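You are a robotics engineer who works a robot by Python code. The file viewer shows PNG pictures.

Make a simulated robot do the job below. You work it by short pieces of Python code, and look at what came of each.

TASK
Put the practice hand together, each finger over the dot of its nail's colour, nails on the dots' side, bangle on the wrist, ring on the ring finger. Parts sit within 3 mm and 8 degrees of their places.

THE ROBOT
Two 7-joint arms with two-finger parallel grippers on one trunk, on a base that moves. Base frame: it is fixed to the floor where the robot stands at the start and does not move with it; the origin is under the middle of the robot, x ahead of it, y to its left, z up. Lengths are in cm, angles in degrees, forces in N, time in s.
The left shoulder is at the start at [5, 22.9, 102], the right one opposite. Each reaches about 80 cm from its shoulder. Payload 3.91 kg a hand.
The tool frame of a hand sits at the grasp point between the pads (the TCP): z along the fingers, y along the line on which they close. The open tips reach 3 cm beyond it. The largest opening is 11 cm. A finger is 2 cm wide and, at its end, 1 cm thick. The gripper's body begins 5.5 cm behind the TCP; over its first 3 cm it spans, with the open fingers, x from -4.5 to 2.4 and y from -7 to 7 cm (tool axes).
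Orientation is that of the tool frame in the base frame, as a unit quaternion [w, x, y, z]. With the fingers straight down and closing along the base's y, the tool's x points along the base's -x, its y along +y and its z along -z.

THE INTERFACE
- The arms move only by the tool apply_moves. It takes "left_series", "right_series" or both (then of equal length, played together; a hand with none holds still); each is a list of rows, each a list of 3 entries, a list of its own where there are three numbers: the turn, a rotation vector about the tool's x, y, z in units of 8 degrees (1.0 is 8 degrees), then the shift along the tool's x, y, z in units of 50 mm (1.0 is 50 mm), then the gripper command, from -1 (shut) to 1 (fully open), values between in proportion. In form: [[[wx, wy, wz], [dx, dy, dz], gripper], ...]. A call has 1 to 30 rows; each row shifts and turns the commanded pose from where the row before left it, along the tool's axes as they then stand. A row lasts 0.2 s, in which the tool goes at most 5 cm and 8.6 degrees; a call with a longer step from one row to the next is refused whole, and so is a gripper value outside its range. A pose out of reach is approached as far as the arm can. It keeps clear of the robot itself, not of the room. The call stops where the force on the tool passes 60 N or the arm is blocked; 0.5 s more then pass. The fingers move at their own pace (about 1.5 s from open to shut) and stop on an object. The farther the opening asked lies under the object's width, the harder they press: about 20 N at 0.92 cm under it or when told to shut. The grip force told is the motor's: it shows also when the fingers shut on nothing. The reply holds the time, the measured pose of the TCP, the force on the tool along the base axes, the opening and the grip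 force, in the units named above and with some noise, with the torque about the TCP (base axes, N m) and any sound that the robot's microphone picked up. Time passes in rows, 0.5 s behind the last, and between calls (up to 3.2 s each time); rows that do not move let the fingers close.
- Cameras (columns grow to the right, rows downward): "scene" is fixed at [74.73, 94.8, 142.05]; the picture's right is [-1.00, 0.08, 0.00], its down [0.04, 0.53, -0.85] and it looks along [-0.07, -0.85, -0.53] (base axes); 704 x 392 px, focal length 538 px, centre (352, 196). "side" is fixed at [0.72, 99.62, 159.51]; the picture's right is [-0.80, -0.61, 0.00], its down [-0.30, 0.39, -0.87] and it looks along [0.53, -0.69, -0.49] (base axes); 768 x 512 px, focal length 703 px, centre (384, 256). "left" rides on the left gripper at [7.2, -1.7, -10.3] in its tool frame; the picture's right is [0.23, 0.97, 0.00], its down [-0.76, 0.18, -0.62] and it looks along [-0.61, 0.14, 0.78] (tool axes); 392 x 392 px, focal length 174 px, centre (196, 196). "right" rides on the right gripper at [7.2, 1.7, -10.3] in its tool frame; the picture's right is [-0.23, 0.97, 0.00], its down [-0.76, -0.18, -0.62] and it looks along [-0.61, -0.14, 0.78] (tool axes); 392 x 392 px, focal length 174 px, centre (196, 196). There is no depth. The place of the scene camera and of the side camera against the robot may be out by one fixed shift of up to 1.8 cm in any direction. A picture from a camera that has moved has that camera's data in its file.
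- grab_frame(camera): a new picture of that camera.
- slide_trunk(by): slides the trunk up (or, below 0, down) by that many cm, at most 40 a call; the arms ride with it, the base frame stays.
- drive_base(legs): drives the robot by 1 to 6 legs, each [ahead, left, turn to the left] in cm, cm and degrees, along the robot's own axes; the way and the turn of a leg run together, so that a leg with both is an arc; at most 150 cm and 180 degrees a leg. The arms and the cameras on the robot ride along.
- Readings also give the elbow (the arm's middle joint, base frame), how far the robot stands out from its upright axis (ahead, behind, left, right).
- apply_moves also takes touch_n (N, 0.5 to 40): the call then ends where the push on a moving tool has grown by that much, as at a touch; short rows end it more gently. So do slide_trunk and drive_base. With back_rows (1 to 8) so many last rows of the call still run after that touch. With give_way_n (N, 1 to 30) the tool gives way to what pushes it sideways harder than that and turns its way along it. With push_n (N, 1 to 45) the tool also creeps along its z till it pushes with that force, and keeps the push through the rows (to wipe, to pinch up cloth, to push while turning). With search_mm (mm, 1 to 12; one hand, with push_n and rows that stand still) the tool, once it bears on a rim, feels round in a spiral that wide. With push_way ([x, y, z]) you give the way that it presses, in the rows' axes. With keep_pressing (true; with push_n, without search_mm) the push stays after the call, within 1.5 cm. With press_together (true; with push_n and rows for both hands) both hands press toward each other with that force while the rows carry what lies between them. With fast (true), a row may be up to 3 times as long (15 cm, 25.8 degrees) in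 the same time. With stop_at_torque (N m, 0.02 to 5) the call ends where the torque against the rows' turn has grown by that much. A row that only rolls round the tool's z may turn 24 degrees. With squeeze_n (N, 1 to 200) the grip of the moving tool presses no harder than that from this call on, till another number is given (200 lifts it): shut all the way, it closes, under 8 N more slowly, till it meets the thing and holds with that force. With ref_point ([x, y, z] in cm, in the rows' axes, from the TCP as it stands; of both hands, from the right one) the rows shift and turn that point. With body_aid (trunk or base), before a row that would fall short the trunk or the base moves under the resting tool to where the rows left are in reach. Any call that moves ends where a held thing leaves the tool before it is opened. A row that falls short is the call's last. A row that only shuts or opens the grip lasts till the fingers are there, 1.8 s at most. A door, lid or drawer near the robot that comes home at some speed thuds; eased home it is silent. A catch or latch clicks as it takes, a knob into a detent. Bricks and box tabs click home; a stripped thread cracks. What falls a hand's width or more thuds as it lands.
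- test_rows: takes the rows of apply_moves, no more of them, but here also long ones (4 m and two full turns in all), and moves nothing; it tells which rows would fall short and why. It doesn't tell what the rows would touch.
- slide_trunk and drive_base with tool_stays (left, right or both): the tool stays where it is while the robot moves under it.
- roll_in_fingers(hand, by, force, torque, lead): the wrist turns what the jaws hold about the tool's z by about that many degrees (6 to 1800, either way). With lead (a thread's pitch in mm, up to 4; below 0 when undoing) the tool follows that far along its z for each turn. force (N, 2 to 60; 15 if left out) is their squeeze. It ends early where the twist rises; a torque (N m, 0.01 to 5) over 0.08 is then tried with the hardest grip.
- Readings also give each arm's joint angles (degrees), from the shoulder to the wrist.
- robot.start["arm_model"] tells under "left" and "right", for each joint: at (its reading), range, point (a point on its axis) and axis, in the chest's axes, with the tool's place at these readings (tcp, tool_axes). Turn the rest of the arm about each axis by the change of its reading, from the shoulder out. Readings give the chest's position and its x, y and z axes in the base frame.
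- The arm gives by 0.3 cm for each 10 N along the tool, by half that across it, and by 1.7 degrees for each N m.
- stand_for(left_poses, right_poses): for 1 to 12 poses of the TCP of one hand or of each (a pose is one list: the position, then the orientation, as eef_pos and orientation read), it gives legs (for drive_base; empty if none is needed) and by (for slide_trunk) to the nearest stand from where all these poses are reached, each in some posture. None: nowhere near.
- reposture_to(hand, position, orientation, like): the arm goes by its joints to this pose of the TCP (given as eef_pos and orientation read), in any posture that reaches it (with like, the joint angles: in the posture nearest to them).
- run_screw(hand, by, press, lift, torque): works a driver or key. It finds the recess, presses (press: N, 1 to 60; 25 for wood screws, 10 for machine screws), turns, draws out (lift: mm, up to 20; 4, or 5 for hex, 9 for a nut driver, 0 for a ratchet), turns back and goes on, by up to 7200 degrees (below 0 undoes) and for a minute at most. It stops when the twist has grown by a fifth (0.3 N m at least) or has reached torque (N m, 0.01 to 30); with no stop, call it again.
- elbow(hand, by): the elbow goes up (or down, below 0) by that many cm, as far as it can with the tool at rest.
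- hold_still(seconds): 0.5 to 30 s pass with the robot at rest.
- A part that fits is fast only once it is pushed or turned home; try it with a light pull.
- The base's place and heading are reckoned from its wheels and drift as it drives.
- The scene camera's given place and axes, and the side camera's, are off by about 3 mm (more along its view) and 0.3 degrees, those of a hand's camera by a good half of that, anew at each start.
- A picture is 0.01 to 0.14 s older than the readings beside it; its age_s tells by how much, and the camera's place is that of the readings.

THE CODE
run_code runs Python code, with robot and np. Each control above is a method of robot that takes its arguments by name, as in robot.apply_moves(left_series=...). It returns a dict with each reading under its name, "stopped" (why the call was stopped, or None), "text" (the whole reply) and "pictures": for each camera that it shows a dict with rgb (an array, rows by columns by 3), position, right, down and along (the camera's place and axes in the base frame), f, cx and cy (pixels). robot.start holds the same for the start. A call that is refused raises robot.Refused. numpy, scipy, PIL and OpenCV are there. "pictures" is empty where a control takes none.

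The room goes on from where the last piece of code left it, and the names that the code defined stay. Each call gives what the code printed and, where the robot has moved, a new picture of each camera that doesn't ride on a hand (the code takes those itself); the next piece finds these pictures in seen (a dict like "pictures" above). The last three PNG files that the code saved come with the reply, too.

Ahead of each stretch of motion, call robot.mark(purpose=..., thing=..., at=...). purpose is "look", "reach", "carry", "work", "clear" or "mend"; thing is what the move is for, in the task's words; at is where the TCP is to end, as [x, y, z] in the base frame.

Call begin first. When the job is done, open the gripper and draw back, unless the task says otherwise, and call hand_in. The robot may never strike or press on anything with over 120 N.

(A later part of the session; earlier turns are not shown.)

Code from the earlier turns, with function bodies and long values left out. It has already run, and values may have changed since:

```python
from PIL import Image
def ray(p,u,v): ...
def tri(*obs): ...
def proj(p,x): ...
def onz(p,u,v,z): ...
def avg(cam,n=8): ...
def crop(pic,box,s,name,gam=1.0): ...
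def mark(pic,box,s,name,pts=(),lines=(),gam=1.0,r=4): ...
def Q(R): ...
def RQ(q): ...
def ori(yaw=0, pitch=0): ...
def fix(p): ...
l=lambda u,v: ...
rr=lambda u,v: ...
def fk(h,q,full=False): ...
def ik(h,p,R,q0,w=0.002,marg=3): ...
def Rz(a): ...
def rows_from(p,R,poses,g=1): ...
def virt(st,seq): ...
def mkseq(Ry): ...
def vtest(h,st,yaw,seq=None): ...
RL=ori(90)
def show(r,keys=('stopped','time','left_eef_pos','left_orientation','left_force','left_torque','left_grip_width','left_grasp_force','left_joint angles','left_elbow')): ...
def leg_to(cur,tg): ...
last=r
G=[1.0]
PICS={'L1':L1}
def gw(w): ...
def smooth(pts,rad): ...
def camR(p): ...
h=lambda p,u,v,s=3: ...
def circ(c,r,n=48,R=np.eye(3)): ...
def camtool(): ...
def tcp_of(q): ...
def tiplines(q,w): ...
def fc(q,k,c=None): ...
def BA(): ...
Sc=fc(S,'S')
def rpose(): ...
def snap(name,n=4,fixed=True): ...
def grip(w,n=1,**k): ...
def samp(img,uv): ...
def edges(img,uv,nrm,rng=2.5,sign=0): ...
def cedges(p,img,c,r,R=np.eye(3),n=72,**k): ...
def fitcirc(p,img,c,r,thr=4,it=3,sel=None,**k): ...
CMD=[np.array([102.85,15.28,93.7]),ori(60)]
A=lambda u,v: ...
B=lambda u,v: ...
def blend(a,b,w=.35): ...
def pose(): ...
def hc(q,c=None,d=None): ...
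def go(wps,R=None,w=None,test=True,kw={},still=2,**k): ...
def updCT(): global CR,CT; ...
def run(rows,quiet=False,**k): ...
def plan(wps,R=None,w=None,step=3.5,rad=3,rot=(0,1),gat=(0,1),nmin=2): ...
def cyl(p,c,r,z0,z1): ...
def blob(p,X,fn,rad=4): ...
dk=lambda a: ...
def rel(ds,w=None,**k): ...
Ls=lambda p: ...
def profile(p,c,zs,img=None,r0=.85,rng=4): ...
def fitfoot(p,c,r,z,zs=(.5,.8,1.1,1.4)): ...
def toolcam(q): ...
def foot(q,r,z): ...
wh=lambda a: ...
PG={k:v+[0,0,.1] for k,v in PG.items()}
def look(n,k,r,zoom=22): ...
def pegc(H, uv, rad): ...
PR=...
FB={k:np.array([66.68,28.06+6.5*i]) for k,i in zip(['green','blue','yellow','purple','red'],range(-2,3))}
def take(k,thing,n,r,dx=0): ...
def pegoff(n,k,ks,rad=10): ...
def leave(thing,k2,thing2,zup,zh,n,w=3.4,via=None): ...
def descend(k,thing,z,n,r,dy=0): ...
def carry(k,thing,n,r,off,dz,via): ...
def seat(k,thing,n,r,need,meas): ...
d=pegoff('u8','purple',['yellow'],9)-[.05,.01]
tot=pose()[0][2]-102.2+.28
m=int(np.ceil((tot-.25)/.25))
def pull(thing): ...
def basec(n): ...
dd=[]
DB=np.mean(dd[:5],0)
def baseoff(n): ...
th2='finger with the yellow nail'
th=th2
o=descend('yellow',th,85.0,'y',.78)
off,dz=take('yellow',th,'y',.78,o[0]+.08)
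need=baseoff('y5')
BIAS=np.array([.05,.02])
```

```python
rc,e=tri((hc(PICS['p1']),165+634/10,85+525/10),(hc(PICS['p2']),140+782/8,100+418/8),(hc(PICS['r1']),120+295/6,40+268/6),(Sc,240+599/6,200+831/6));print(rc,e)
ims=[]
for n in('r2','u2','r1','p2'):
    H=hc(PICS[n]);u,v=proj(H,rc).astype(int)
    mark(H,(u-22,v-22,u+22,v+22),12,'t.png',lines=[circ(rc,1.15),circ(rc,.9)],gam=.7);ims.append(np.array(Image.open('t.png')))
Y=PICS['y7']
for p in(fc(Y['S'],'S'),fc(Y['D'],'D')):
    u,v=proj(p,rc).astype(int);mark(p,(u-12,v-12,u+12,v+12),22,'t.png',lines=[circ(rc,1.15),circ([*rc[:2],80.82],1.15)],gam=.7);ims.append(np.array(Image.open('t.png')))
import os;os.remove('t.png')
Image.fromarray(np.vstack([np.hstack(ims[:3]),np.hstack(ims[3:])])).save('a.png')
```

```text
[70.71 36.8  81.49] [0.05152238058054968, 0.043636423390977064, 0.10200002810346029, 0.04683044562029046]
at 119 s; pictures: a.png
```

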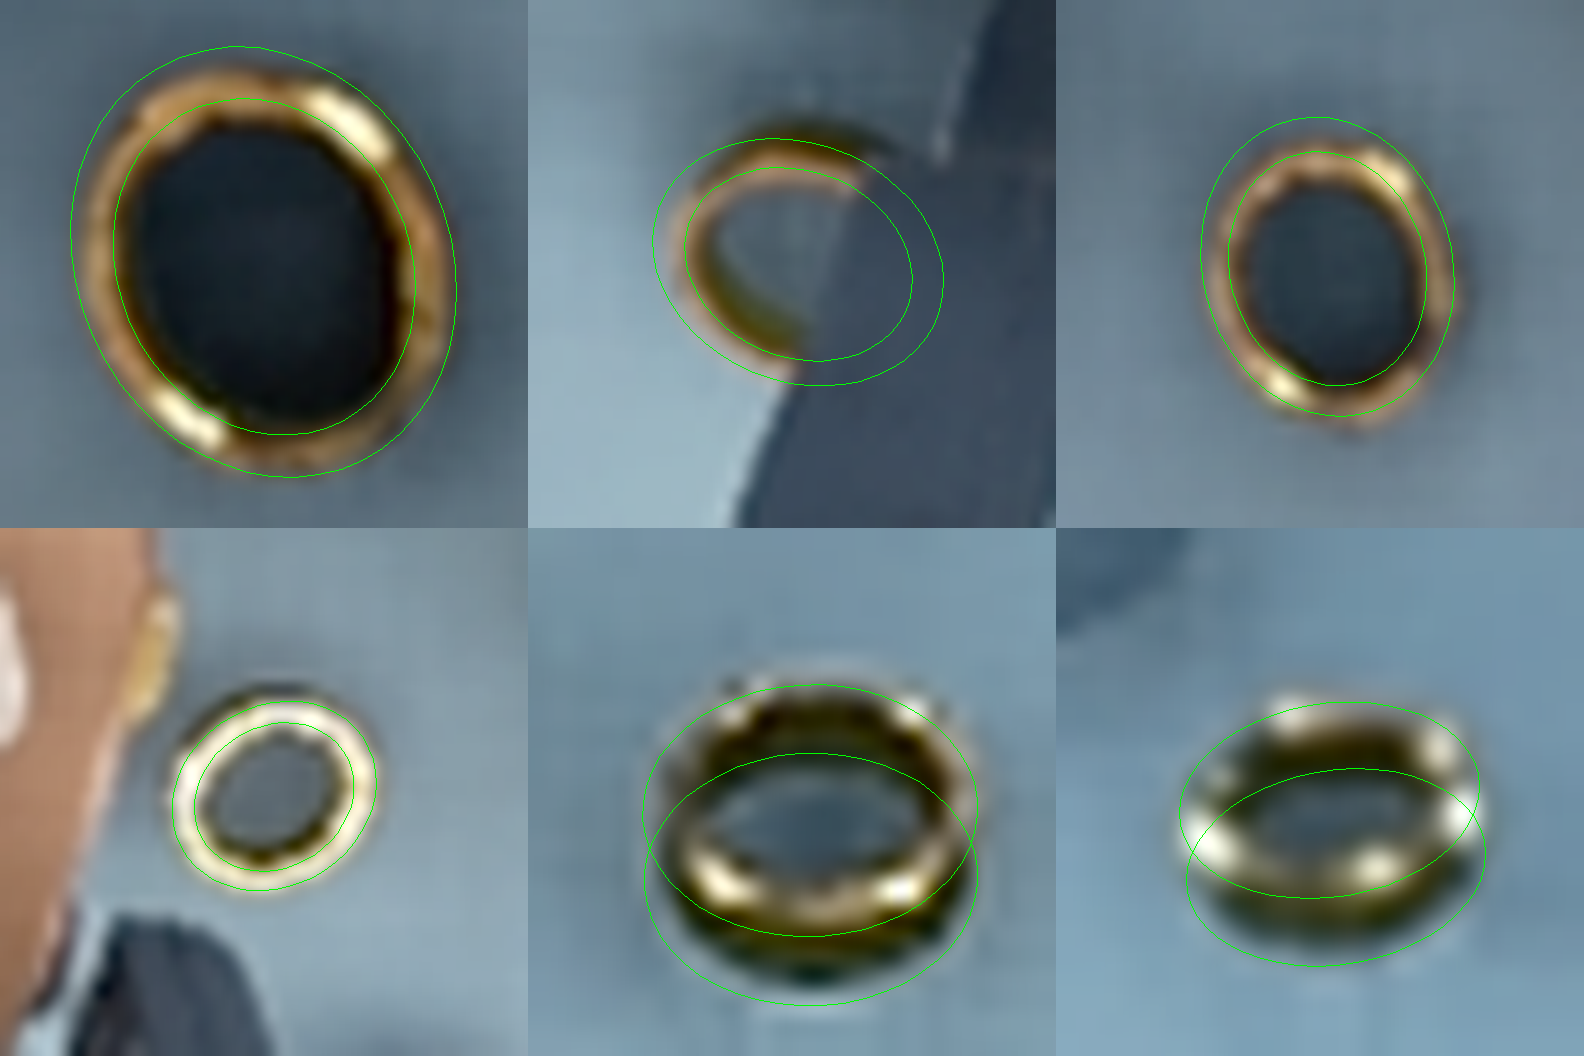

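```python
FB['ring']=np.array([70.7,36.83])
leave(th,'ring','ring',109.5,86.5,'k',w=3.3)
H=hc(PICS['k1']);u,v=proj(H,rc).astype(int)
mark(H,(u-45,v-35,u+45,v+55),10,'a.png',lines=[circ([70.7,36.83,81.5],1.1),circ([70.7,36.83,81.5],.88)],gam=.7)
crop(H['D'],(185,160,285,305),8,'c.png',.8)
```

```text
stopped=None; time=119.9; eef_pos=[103.02, 11.56, 101.84]; orientation=[-0.003, 0.708, -0.707, -0.003]; force=[-0.1, -0.3, 0.4]; torque=[0.01, 0.0, -0.01]; grip_width=3.28; grasp_force=0.0; joint angles=[87.9, 65.3, -85.5, 61.9, -92.3, 92.1, -68.8]; elbow=[74.66, 20.51, 119.85]
  TCP [103.    11.77 101.98] yaw 90.14 tilt [-0.04  0.35]
  pose [103.01  11.63 101.89] meas-cmd [-0.15 -0.15 -0.18] [0.43 0.01 0.08]
stopped=None; time=123.6; eef_pos=[70.73, 36.88, 86.77]; orientation=[0.002, 0.708, -0.706, 0.001]; force=[0.4, 0.1, -0.4]; torque=[-0.07, -0.04, 0.01]; grip_width=3.28; grasp_force=0.1; joint angles=[96.3, 129.7, -117.9, 96.6, -96.9, 67.8, -96.3]; elbow=[43.29, 31.87, 117.59]
  TCP [70.63 37.05 86.76] yaw 90.11 tilt [-0.1  -0.11]
  pose [70.7  36.94 86.77] meas-cmd [-0.    0.11  0.27] [-0.18  0.09  0.13]
at 124 s; pictures: scene, side, b.png, a.png, c.png
```

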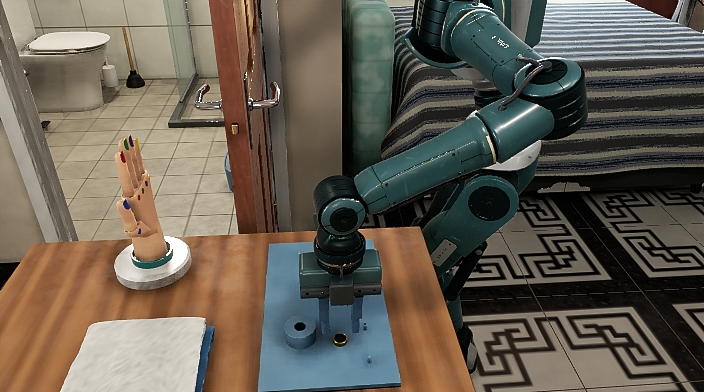

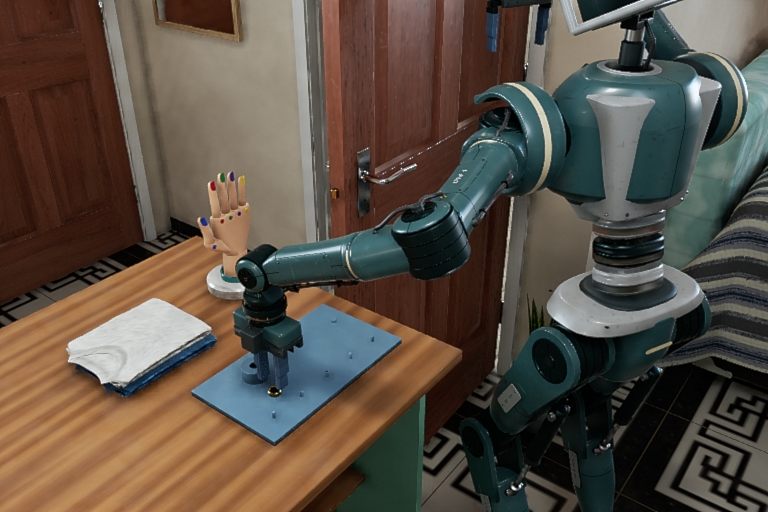

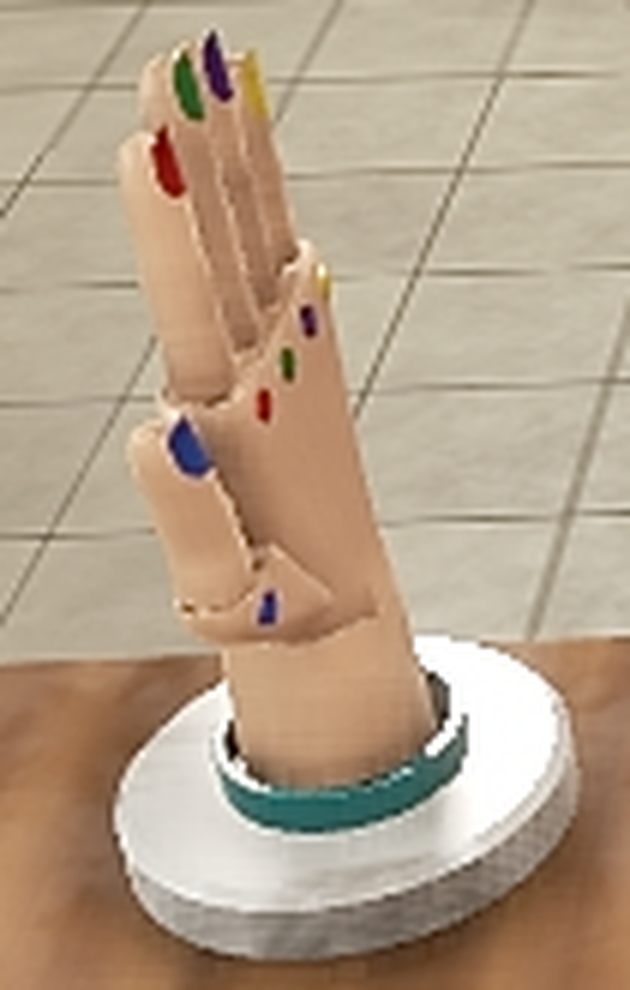

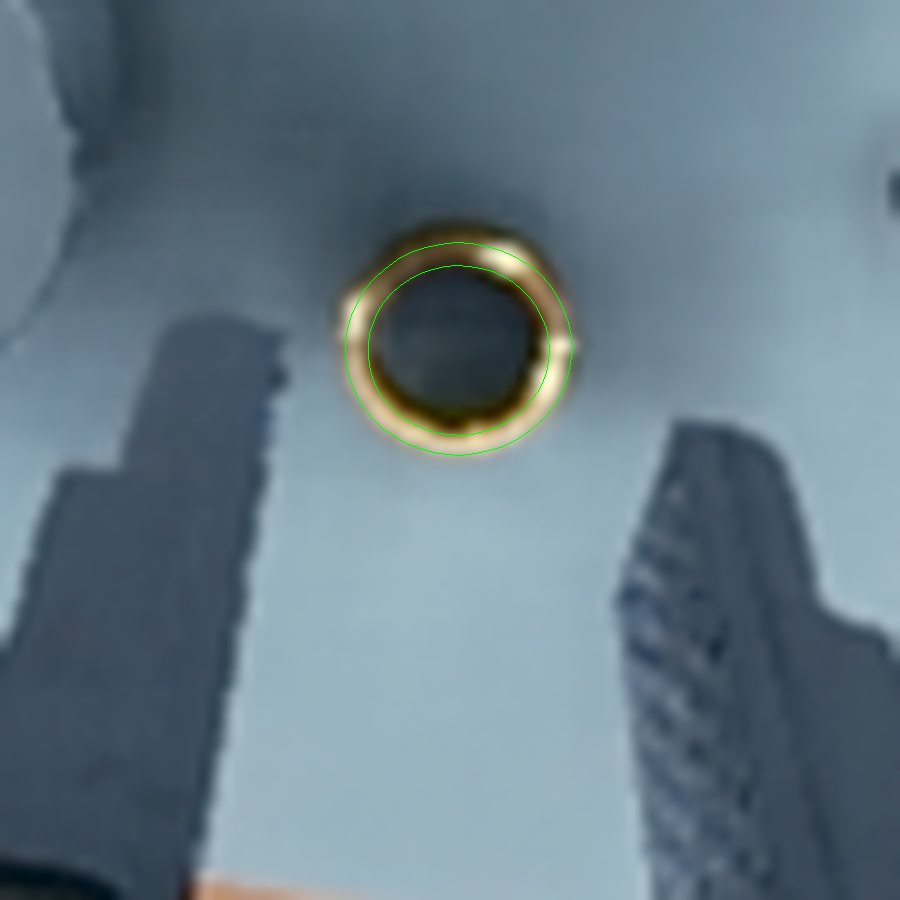

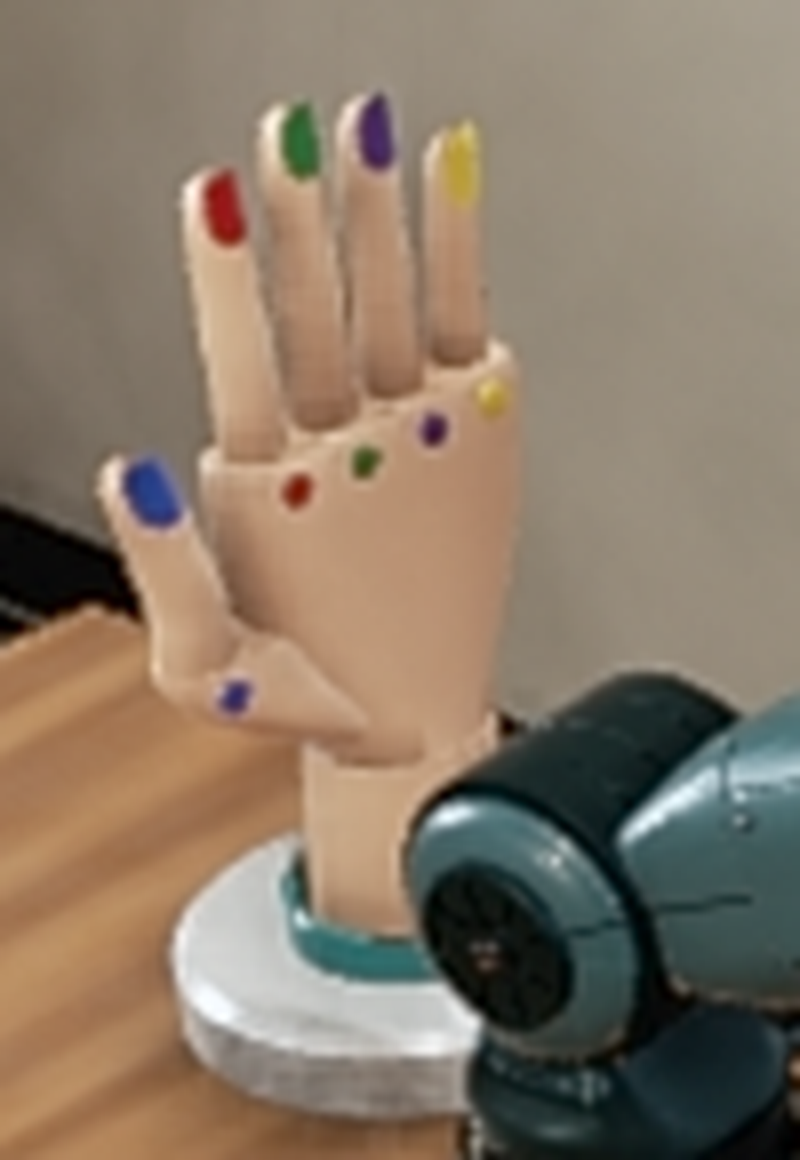

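```python
robot.mark(purpose='reach',thing='ring',at=[70.74,36.85,84.0])
t=pose()[0];d=np.array([70.74,36.85,84.03])-t
rel([d*[.4,.4,.2],d*[.4,.4,.25],d*[.2,.2,.22],d*[0,0,.17],d*[0,0,.1],d*[0,0,.06]],touch_n=3)
H=snap('k2');u,v=proj(H,rc).astype(int)
mark(H,(u-45,v-35,u+45,v+45),10,'a.png',lines=[circ([70.7,36.83,81.5],1.1),circ([70.7,36.83,81.5],.88)],gam=.7)
crop(H['S'],(315,318,365,356),18,'b.png',.7);crop(H['D'],(252,370,300,408),18,'c.png',.7)
```

```text
stopped=None; time=125.2; eef_pos=[70.9, 36.68, 84.12]; orientation=[0.001, 0.708, -0.706, 0.0]; force=[-1.2, -0.4, 0.0]; torque=[-0.03, -0.01, 0.0]; grip_width=3.28; grasp_force=0.2; joint angles=[97.9, 127.5, -123.7, 94.1, -97.4, 63.3, -95.6]; elbow=[44.59, 32.03, 116.97]
  TCP [70.89 36.82 84.13] yaw 90.17 tilt [-0.08 -0.17]
  pose [70.9  36.73 84.12] meas-cmd [ 0.15 -0.06  0.25] [-0.08  0.06  0.13]
at 125 s; pictures: scene, side, a.png, b.png, c.png
```

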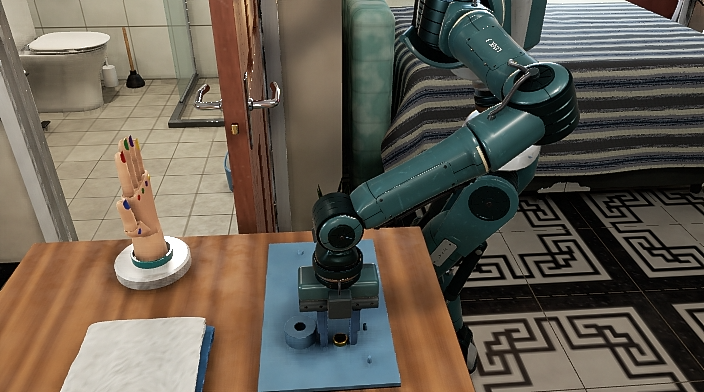

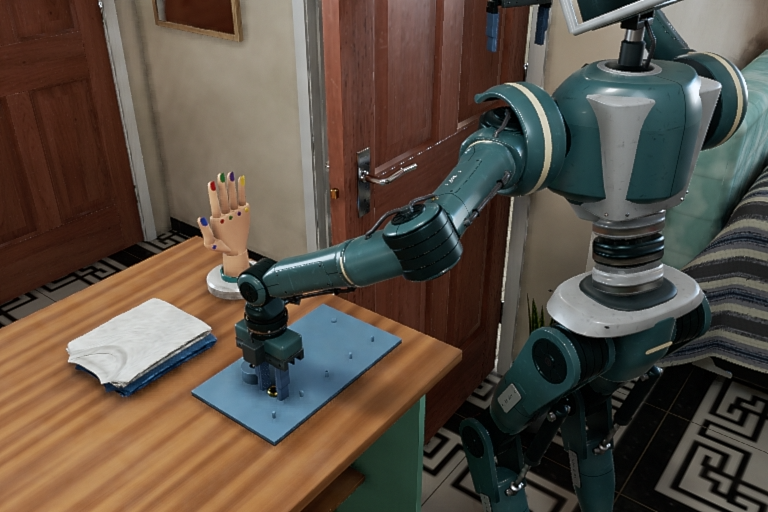

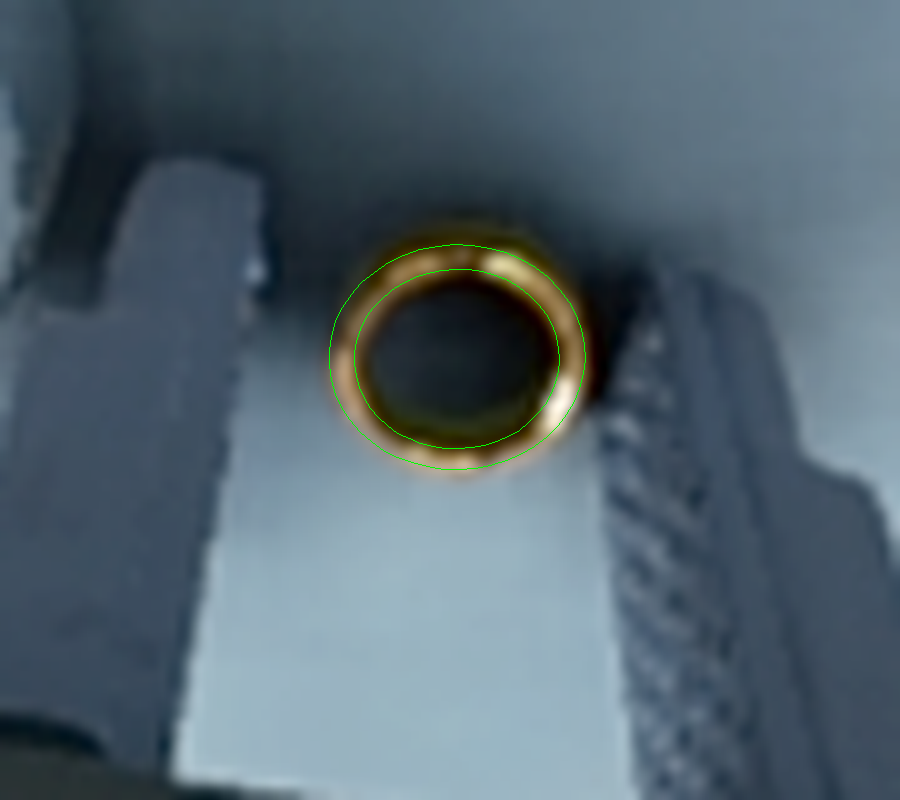

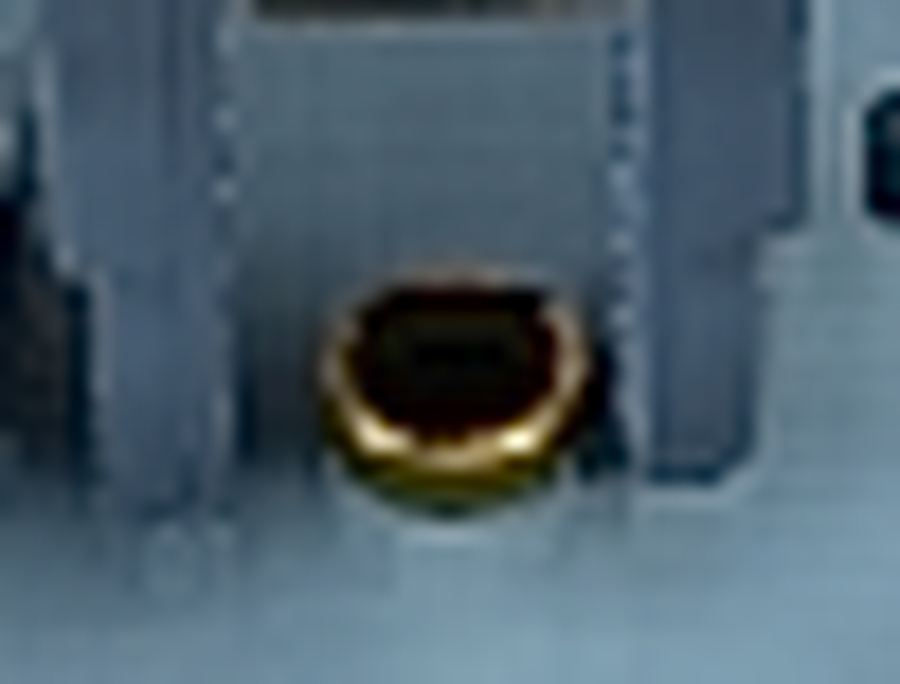

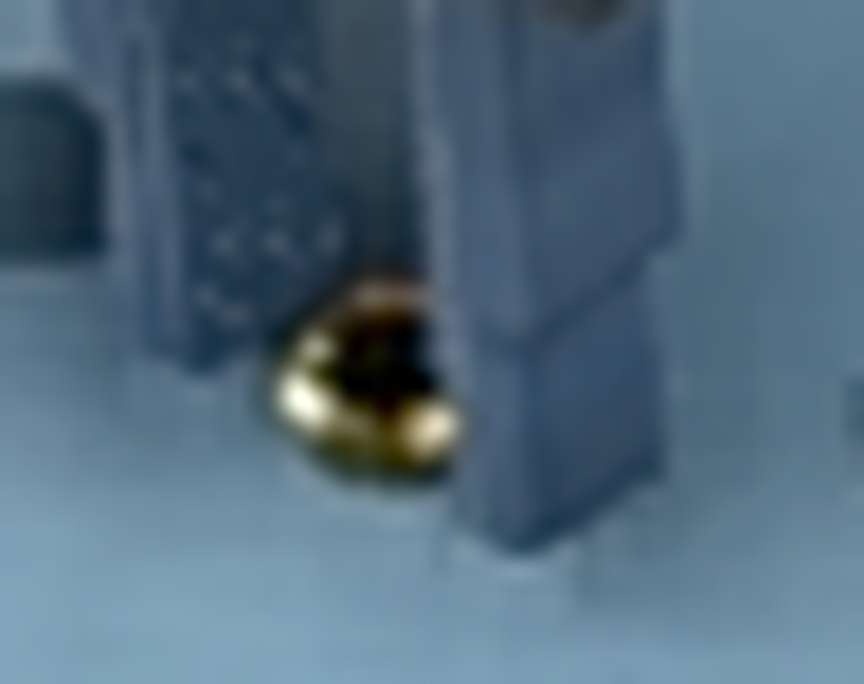

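```python
run([[[0,0,0],(CMD[1].T@np.array([-.1,.05,-.13])/5).tolist(),G[0]],[[0,0,0],[0,0,0],-1.0]],squeeze_n=12)
H=snap('k3');zk=H['T'][0][2]
assert 1.9<last['left_grip_width']<2.4
robot.mark(purpose='carry',thing='ring',at=[70.75,36.8,87.5])
rel([[0,0,.4],[0,0,.9],[0,0,1.3],[0,0,.9]])
H=snap('k4')
ims=[]
for n in('k3','k4'):
    p=toolcam(PICS[n]);c=[-.05,0,81.5-zk];mark(p,(165,130,230,190),10,'a.png',lines=[circ(c,1.1),circ(c,.88)],gam=.7);ims.append(np.array(Image.open('a.png')))
Image.fromarray(np.hstack(ims)).save('a.png')
crop(H['S'],(315,300,365,345),16,'b.png',.7);crop(H['D'],(250,352,300,398),16,'c.png',.7)
```

```text
stopped=None; time=126.2; eef_pos=[70.83, 36.66, 83.96]; orientation=[0.001, 0.708, -0.706, -0.001]; force=[-0.2, -0.7, 2.0]; torque=[0.03, 0.01, -0.02]; grip_width=2.07; grasp_force=11.1; joint angles=[99.0, 128.1, -123.9, 94.2, -98.2, 63.8, -95.7]; elbow=[44.47, 32.3, 116.47]
  TCP [70.74 36.74 84.02] yaw 90.24 tilt [ 0.02 -0.08]
  pose [70.8  36.69 83.98] meas-cmd [ 0.09 -0.12  0.14] [0.02 0.04 0.14]
stopped=None; time=127.4; eef_pos=[70.82, 36.76, 87.46]; orientation=[0.001, 0.708, -0.706, 0.0]; force=[-0.1, 0.2, -0.1]; torque=[-0.01, 0.02, -0.02]; grip_width=2.06; grasp_force=10.7; joint angles=[95.0, 129.7, -116.6, 97.5, -96.4, 67.9, -95.6]; elbow=[43.54, 32.04, 117.95]
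  TCP [70.58 36.82 87.35] yaw 90.12 tilt [-0.   -0.07]
  pose [70.74 36.78 87.42] meas-cmd [-0.01  0.02  0.02] [-0.02 -0.    0.04]
at 127 s; pictures: scene, side, a.png, b.png, c.png
```

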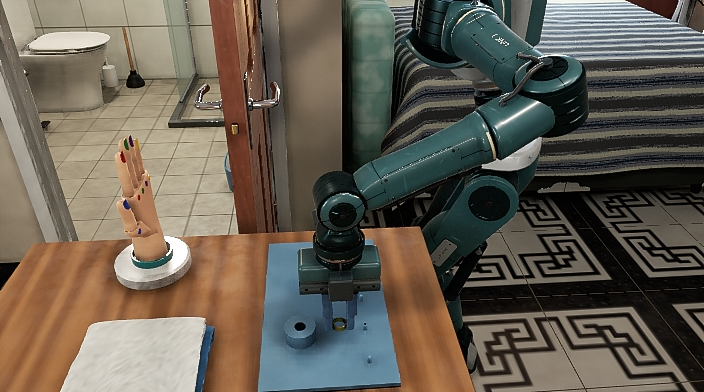

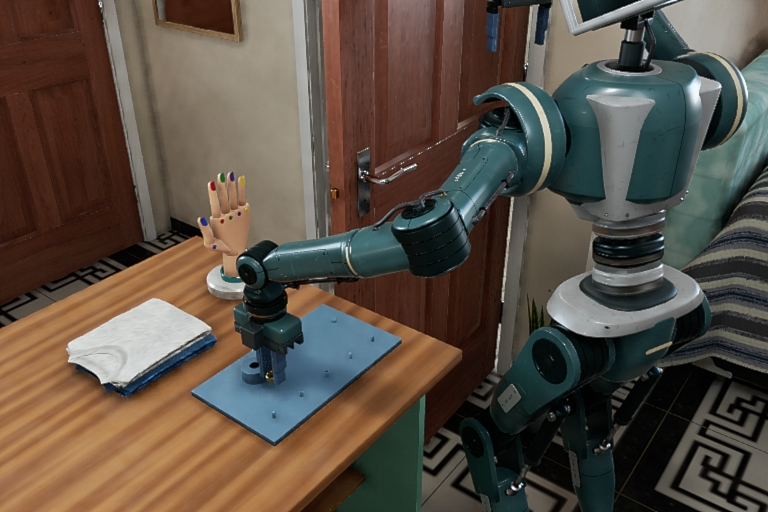

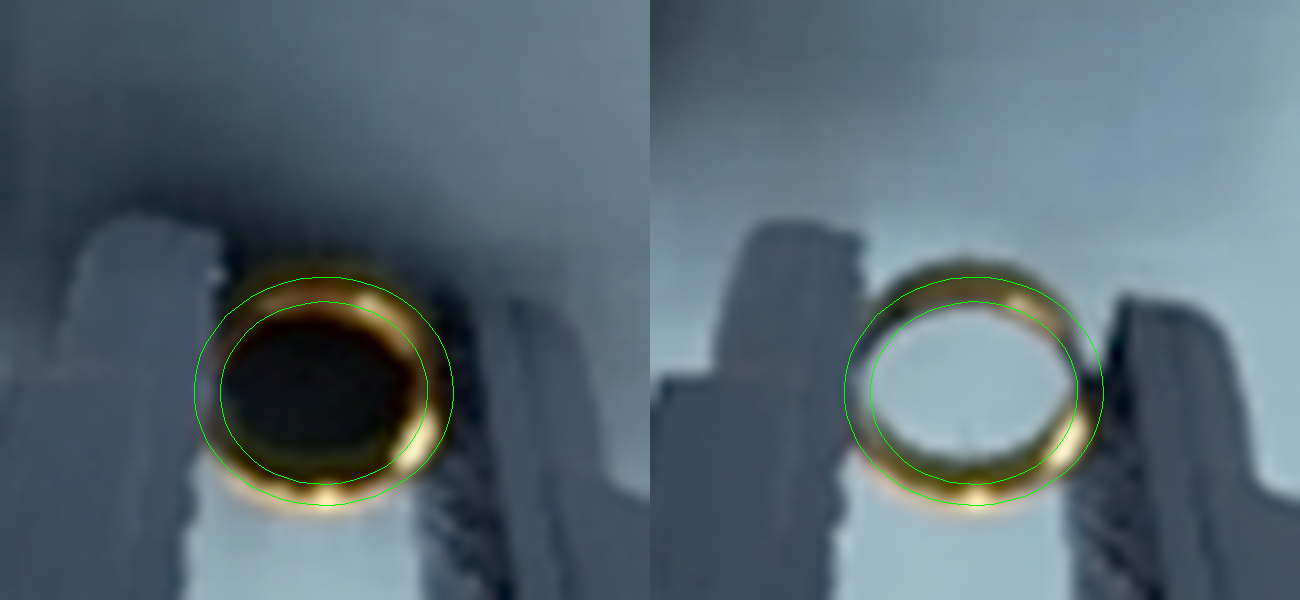

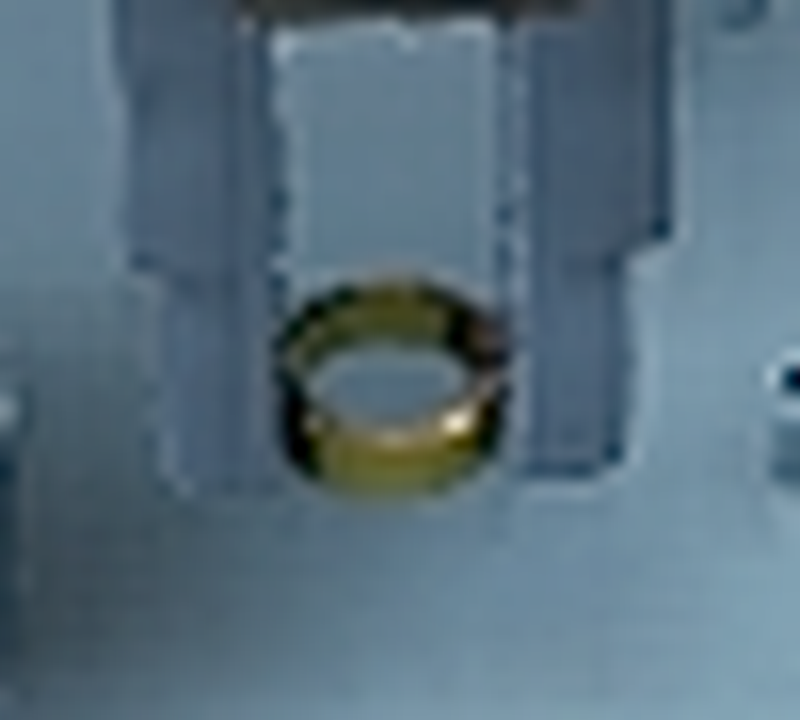

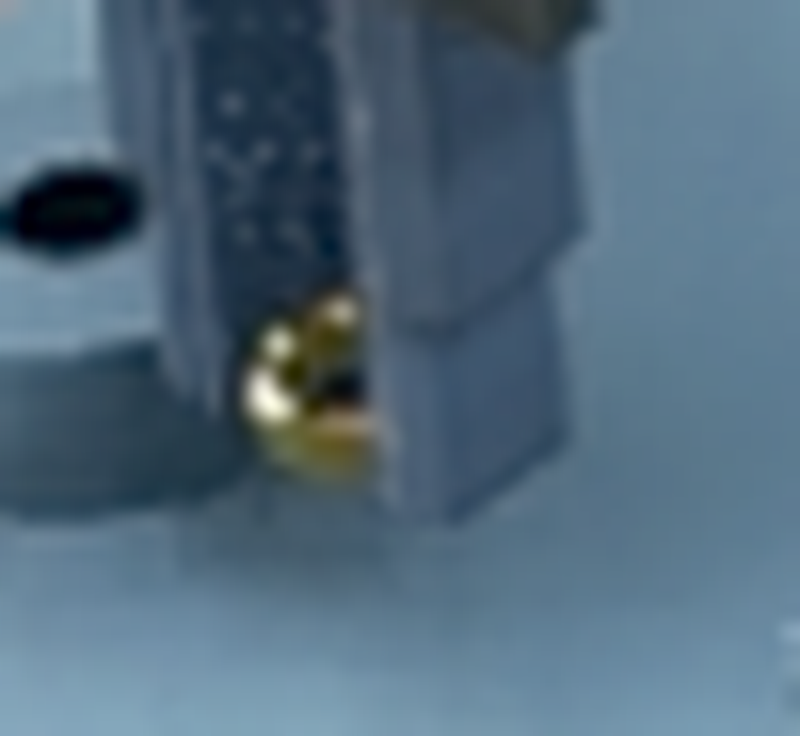

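```python
roff=np.array([-.02,.12]);rdz=3.12
v=np.array([103.14,14.03,109.3])
robot.mark(purpose='carry',thing='ring',at=v.tolist())
go([[77,33,101],v+[-3,0,3.5],v+[0,0,1.8],v],RL,rad=[6,3,1.2],step=4.0)
H=snap('k5')
def ringlook(n):
    H=hc(PICS[n]);t,R=H['T'];rb=t+R@RL.T@np.r_[roff,-rdz];h=rb[2]-97.6
    ax=basec(n)[0][:2]+DB+[-.05,2.3-.04];print('finger foot',ax,'ring',rb,'need(foot)',ax-rb[:2],'height',h)
    tip=np.r_[ax+[0,-.1],104.9]
    mark(H,(150,115,245,225),9,'a.png',lines=[circ(tip,.65),circ(rb+[0,0,.63],.88)],gam=.8)
    for k,fn in(('S','b.png'),('D','c.png')):
        p=fc(H[k],k);vv=PG['purple'];u,w=proj(p,vv+[0,0,h]).astype(int)
        mark(p,(u-20,w-22,u+20,w+18),20,fn,lines=cyl(p,vv,1.06,vv[2]+h-2,vv[2]+h+1.5),gam=.8)
    return ax-rb[:2],h
ringlook('k5')
```

```text
stopped=None; time=130.8; eef_pos=[103.1, 13.98, 109.36]; orientation=[0.001, 0.708, -0.706, 0.0]; force=[-0.2, -0.1, -0.6]; torque=[0.03, 0.0, 0.02]; grip_width=2.06; grasp_force=11.2; joint angles=[95.5, 65.3, -81.6, 57.9, -95.2, 102.5, -73.1]; elbow=[74.47, 20.48, 121.94]
  TCP [103.02  14.02 109.32] yaw 90.15 tilt [ 0.01 -0.09]
  pose [103.07  13.99 109.35] meas-cmd [-0.07 -0.04  0.05] [-0.08  0.04  0.16]
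finger foot [103.18  14.21] ring [103.05  14.11 106.23] need(foot) [0.13 0.1 ] height 8.626152592091458
at 131 s; pictures: scene, side, a.png, b.png, c.png
```

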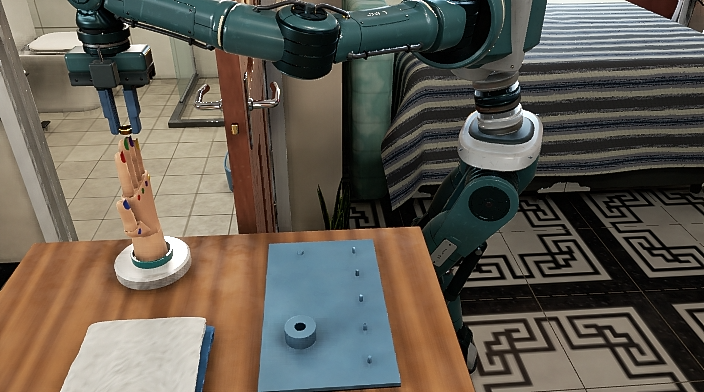

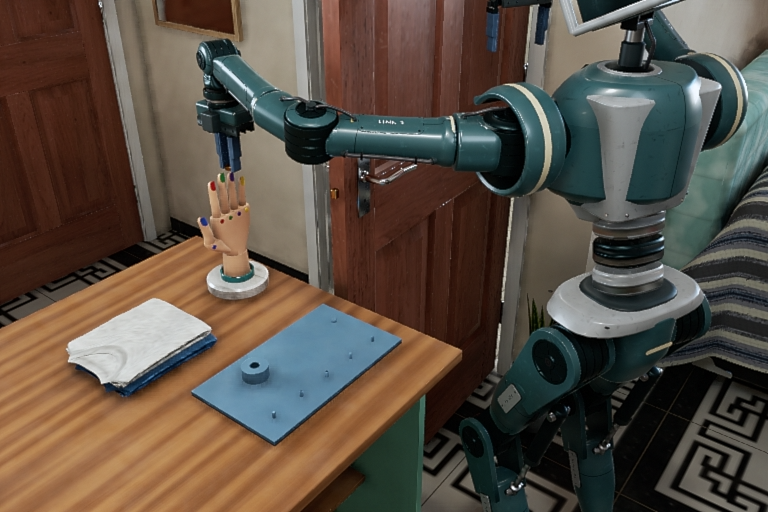

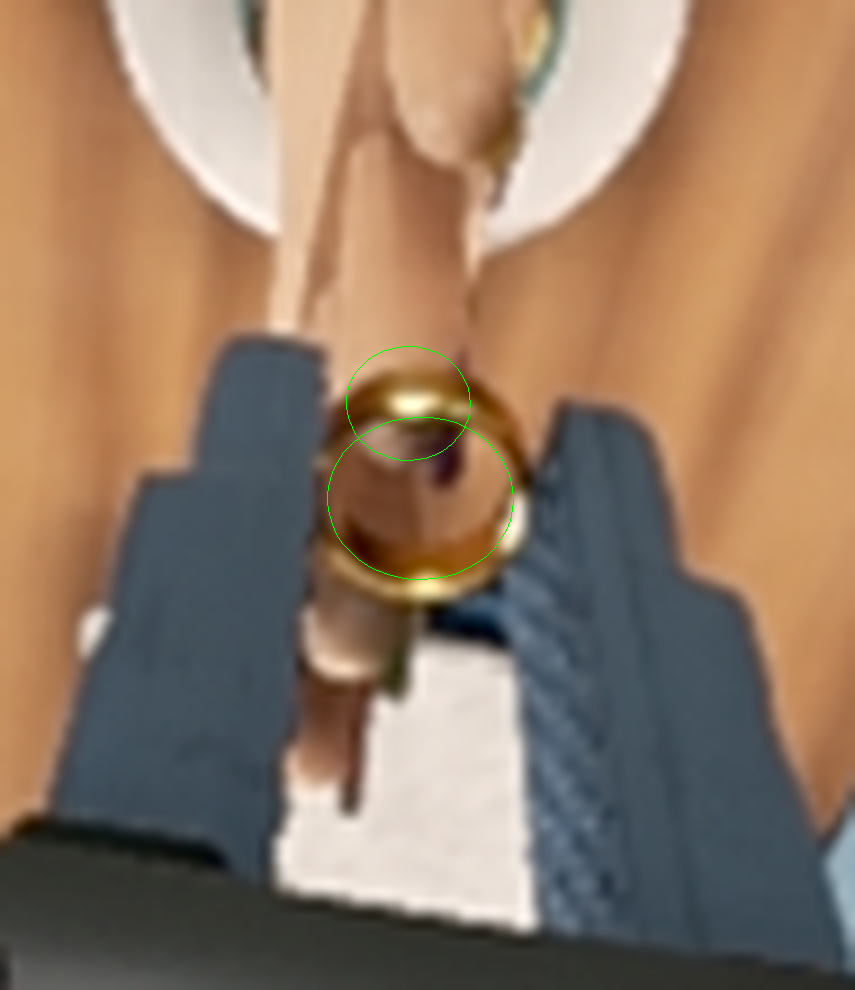

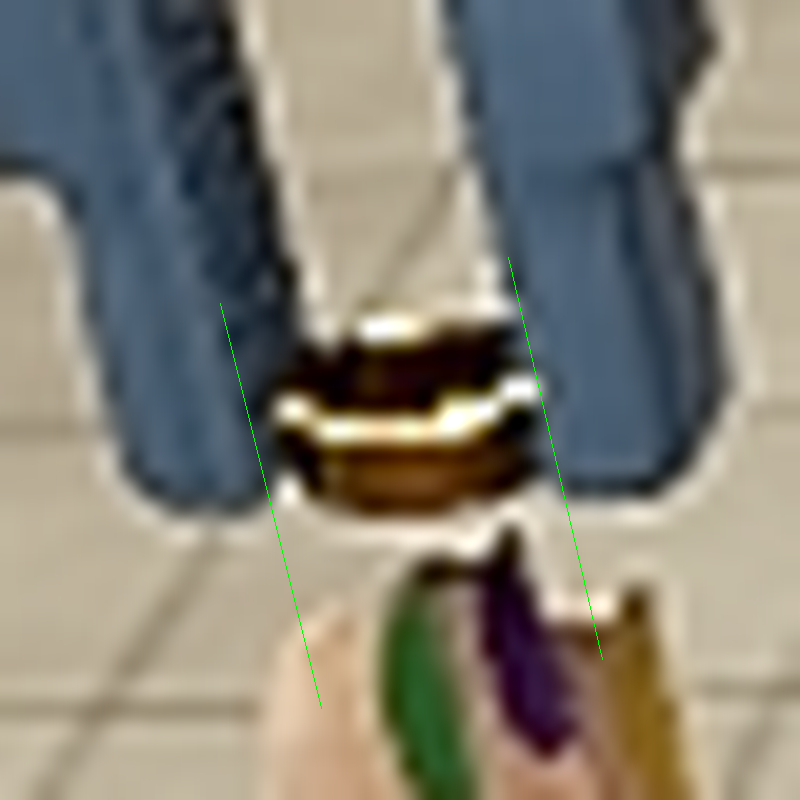

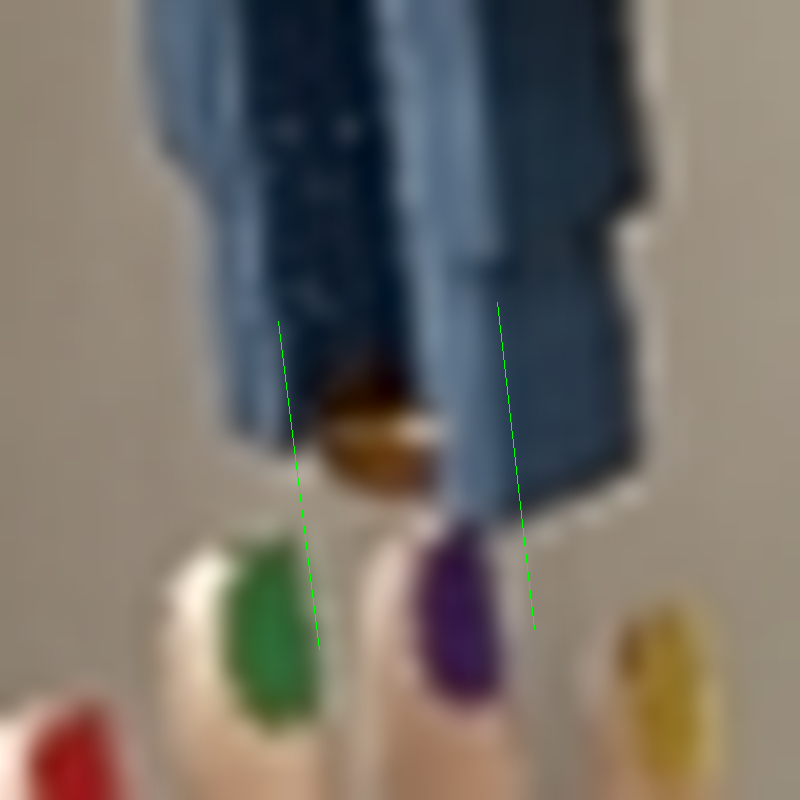

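```python
robot.mark(purpose='carry',thing='ring',at=[103.16,14.05,106.7])
rel([[.07,.03,-.2],[0,0,-.3]]+[[0,0,-.35]]*6,touch_n=3)
H=snap('k6');ringlook('k6')
```

```text
stopped=None; time=132.8; eef_pos=[103.0, 14.1, 106.56]; orientation=[0.0, 0.707, -0.707, 0.001]; force=[-0.1, -0.3, 0.2]; torque=[-0.04, -0.02, 0.01]; grip_width=2.06; grasp_force=11.2; joint angles=[92.1, 66.2, -81.9, 58.9, -94.4, 99.0, -73.0]; elbow=[74.11, 20.78, 121.14]
  TCP [103.11  14.16 106.62] yaw 90.06 tilt [ 0.04 -0.16]
  pose [103.04  14.12 106.58] meas-cmd [-0.14  0.08 -0.14] [-0.1  -0.07 -0.01]
finger foot [103.13  14.19] ring [103.02  14.23 103.46] need(foot) [ 0.11 -0.04] height 5.860802762210767
at 133 s; pictures: scene, side, a.png, b.png, c.png
```

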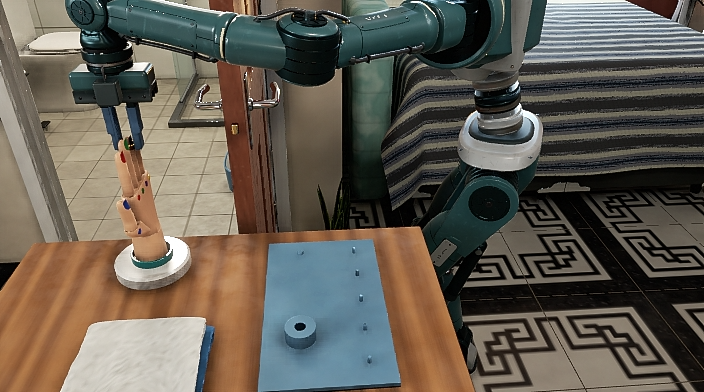

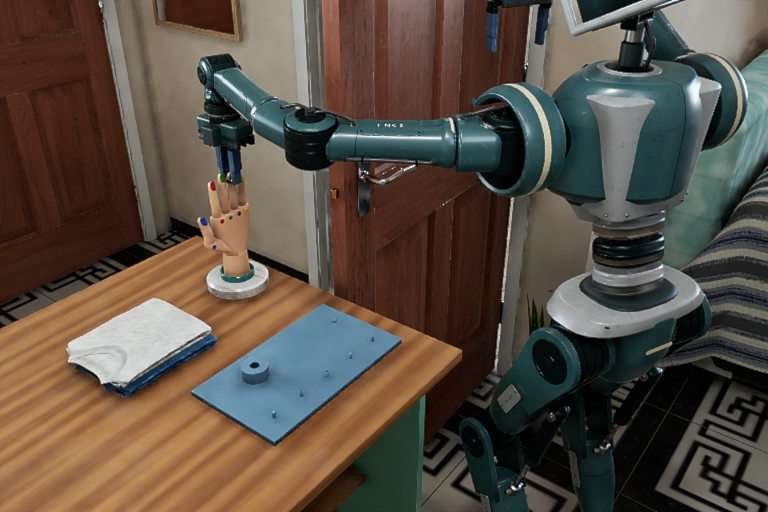

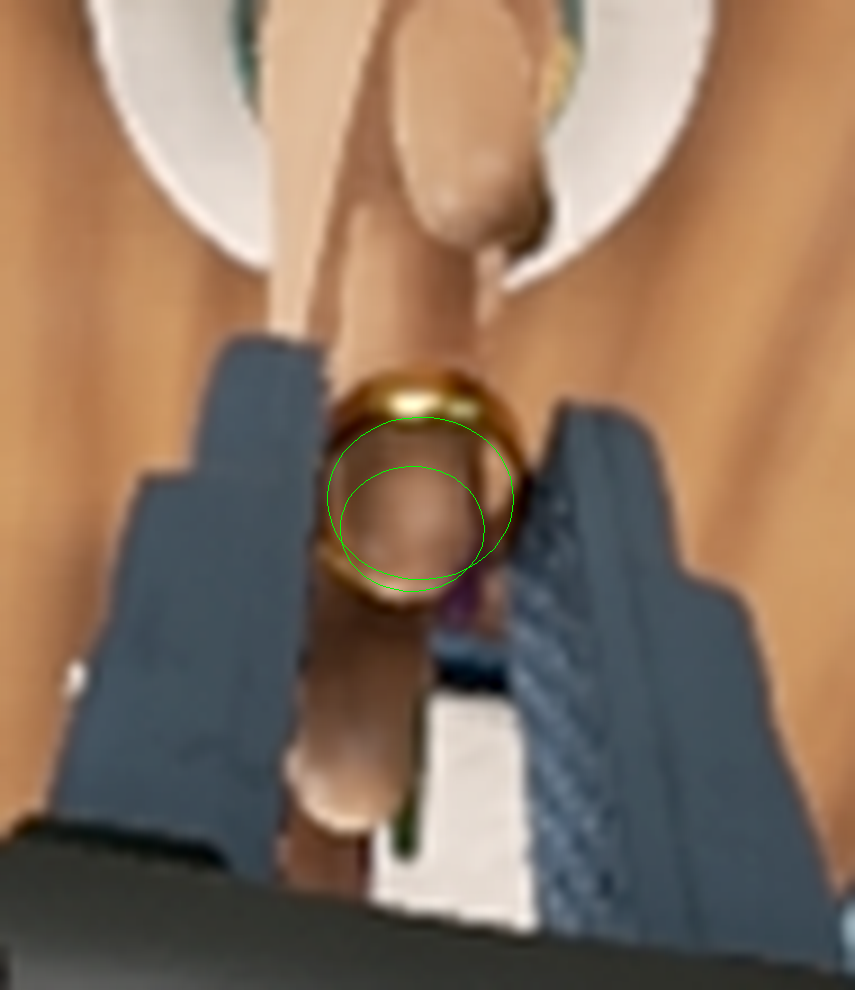

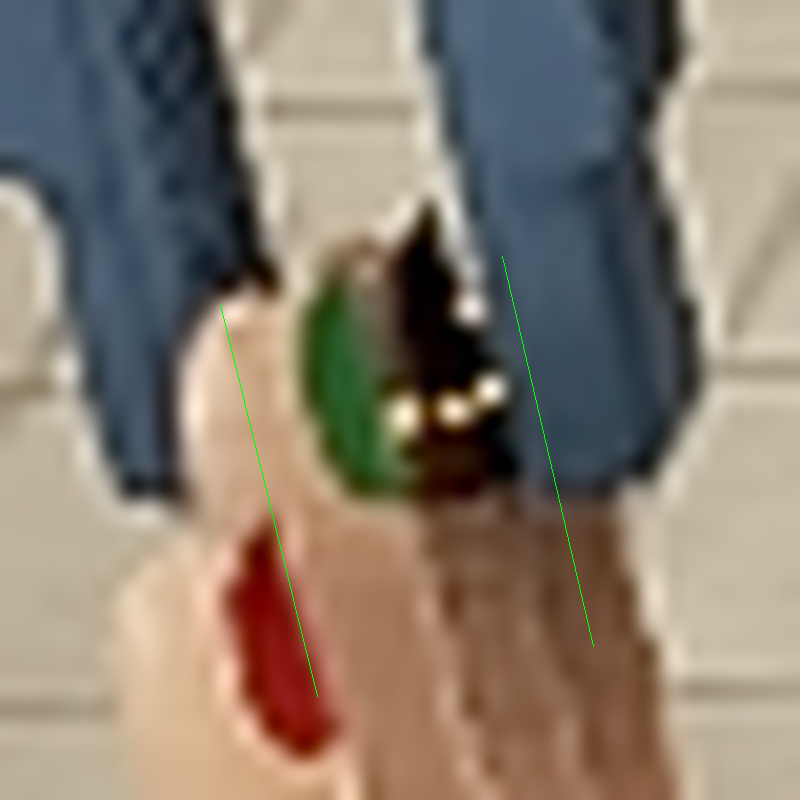

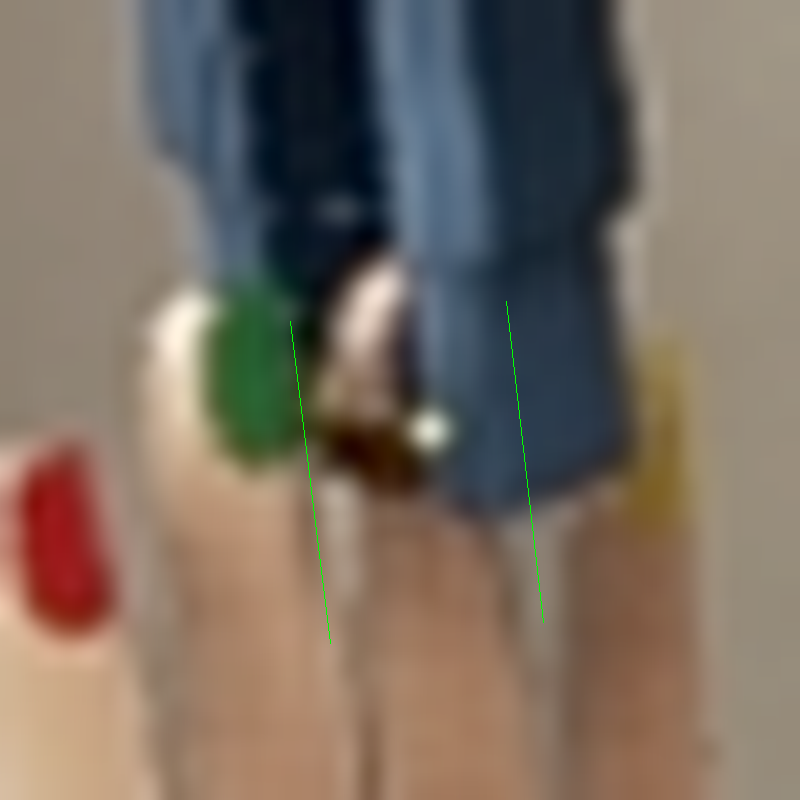

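```python
robot.mark(purpose='carry',thing='ring',at=[103.13,14.1,101.25])
rel([[.04,-.01,-.3],[.03,0,-.4]]+[[0,0,-.45]]*9+[[0,0,-.35],[0,0,-.2]],touch_n=3)
H=snap('k7');ringlook('k7');crop(H['D'],(195,140,275,240),10,'b.png',.7)
```

```text
stopped=None; time=135.8; eef_pos=[103.34, 14.02, 101.29]; orientation=[0.0, 0.707, -0.707, 0.001]; force=[0.0, 0.5, -0.3]; torque=[0.02, 0.0, -0.01]; grip_width=2.06; grasp_force=10.4; joint angles=[85.6, 66.5, -82.6, 59.4, -93.1, 91.9, -72.7]; elbow=[73.77, 21.1, 119.29]
  TCP [103.2   14.17 101.33] yaw 90.11 tilt [-0.    0.02]
  pose [103.29  14.07 101.31] meas-cmd [ 0.1   0.01 -0.06] [ 0.01 -0.03  0.02]
finger foot [103.23  14.22] ring [103.27  14.19  98.19] need(foot) [-0.05  0.03] height 0.5855770249547447
at 136 s; pictures: scene, side, a.png, c.png, b.png
```

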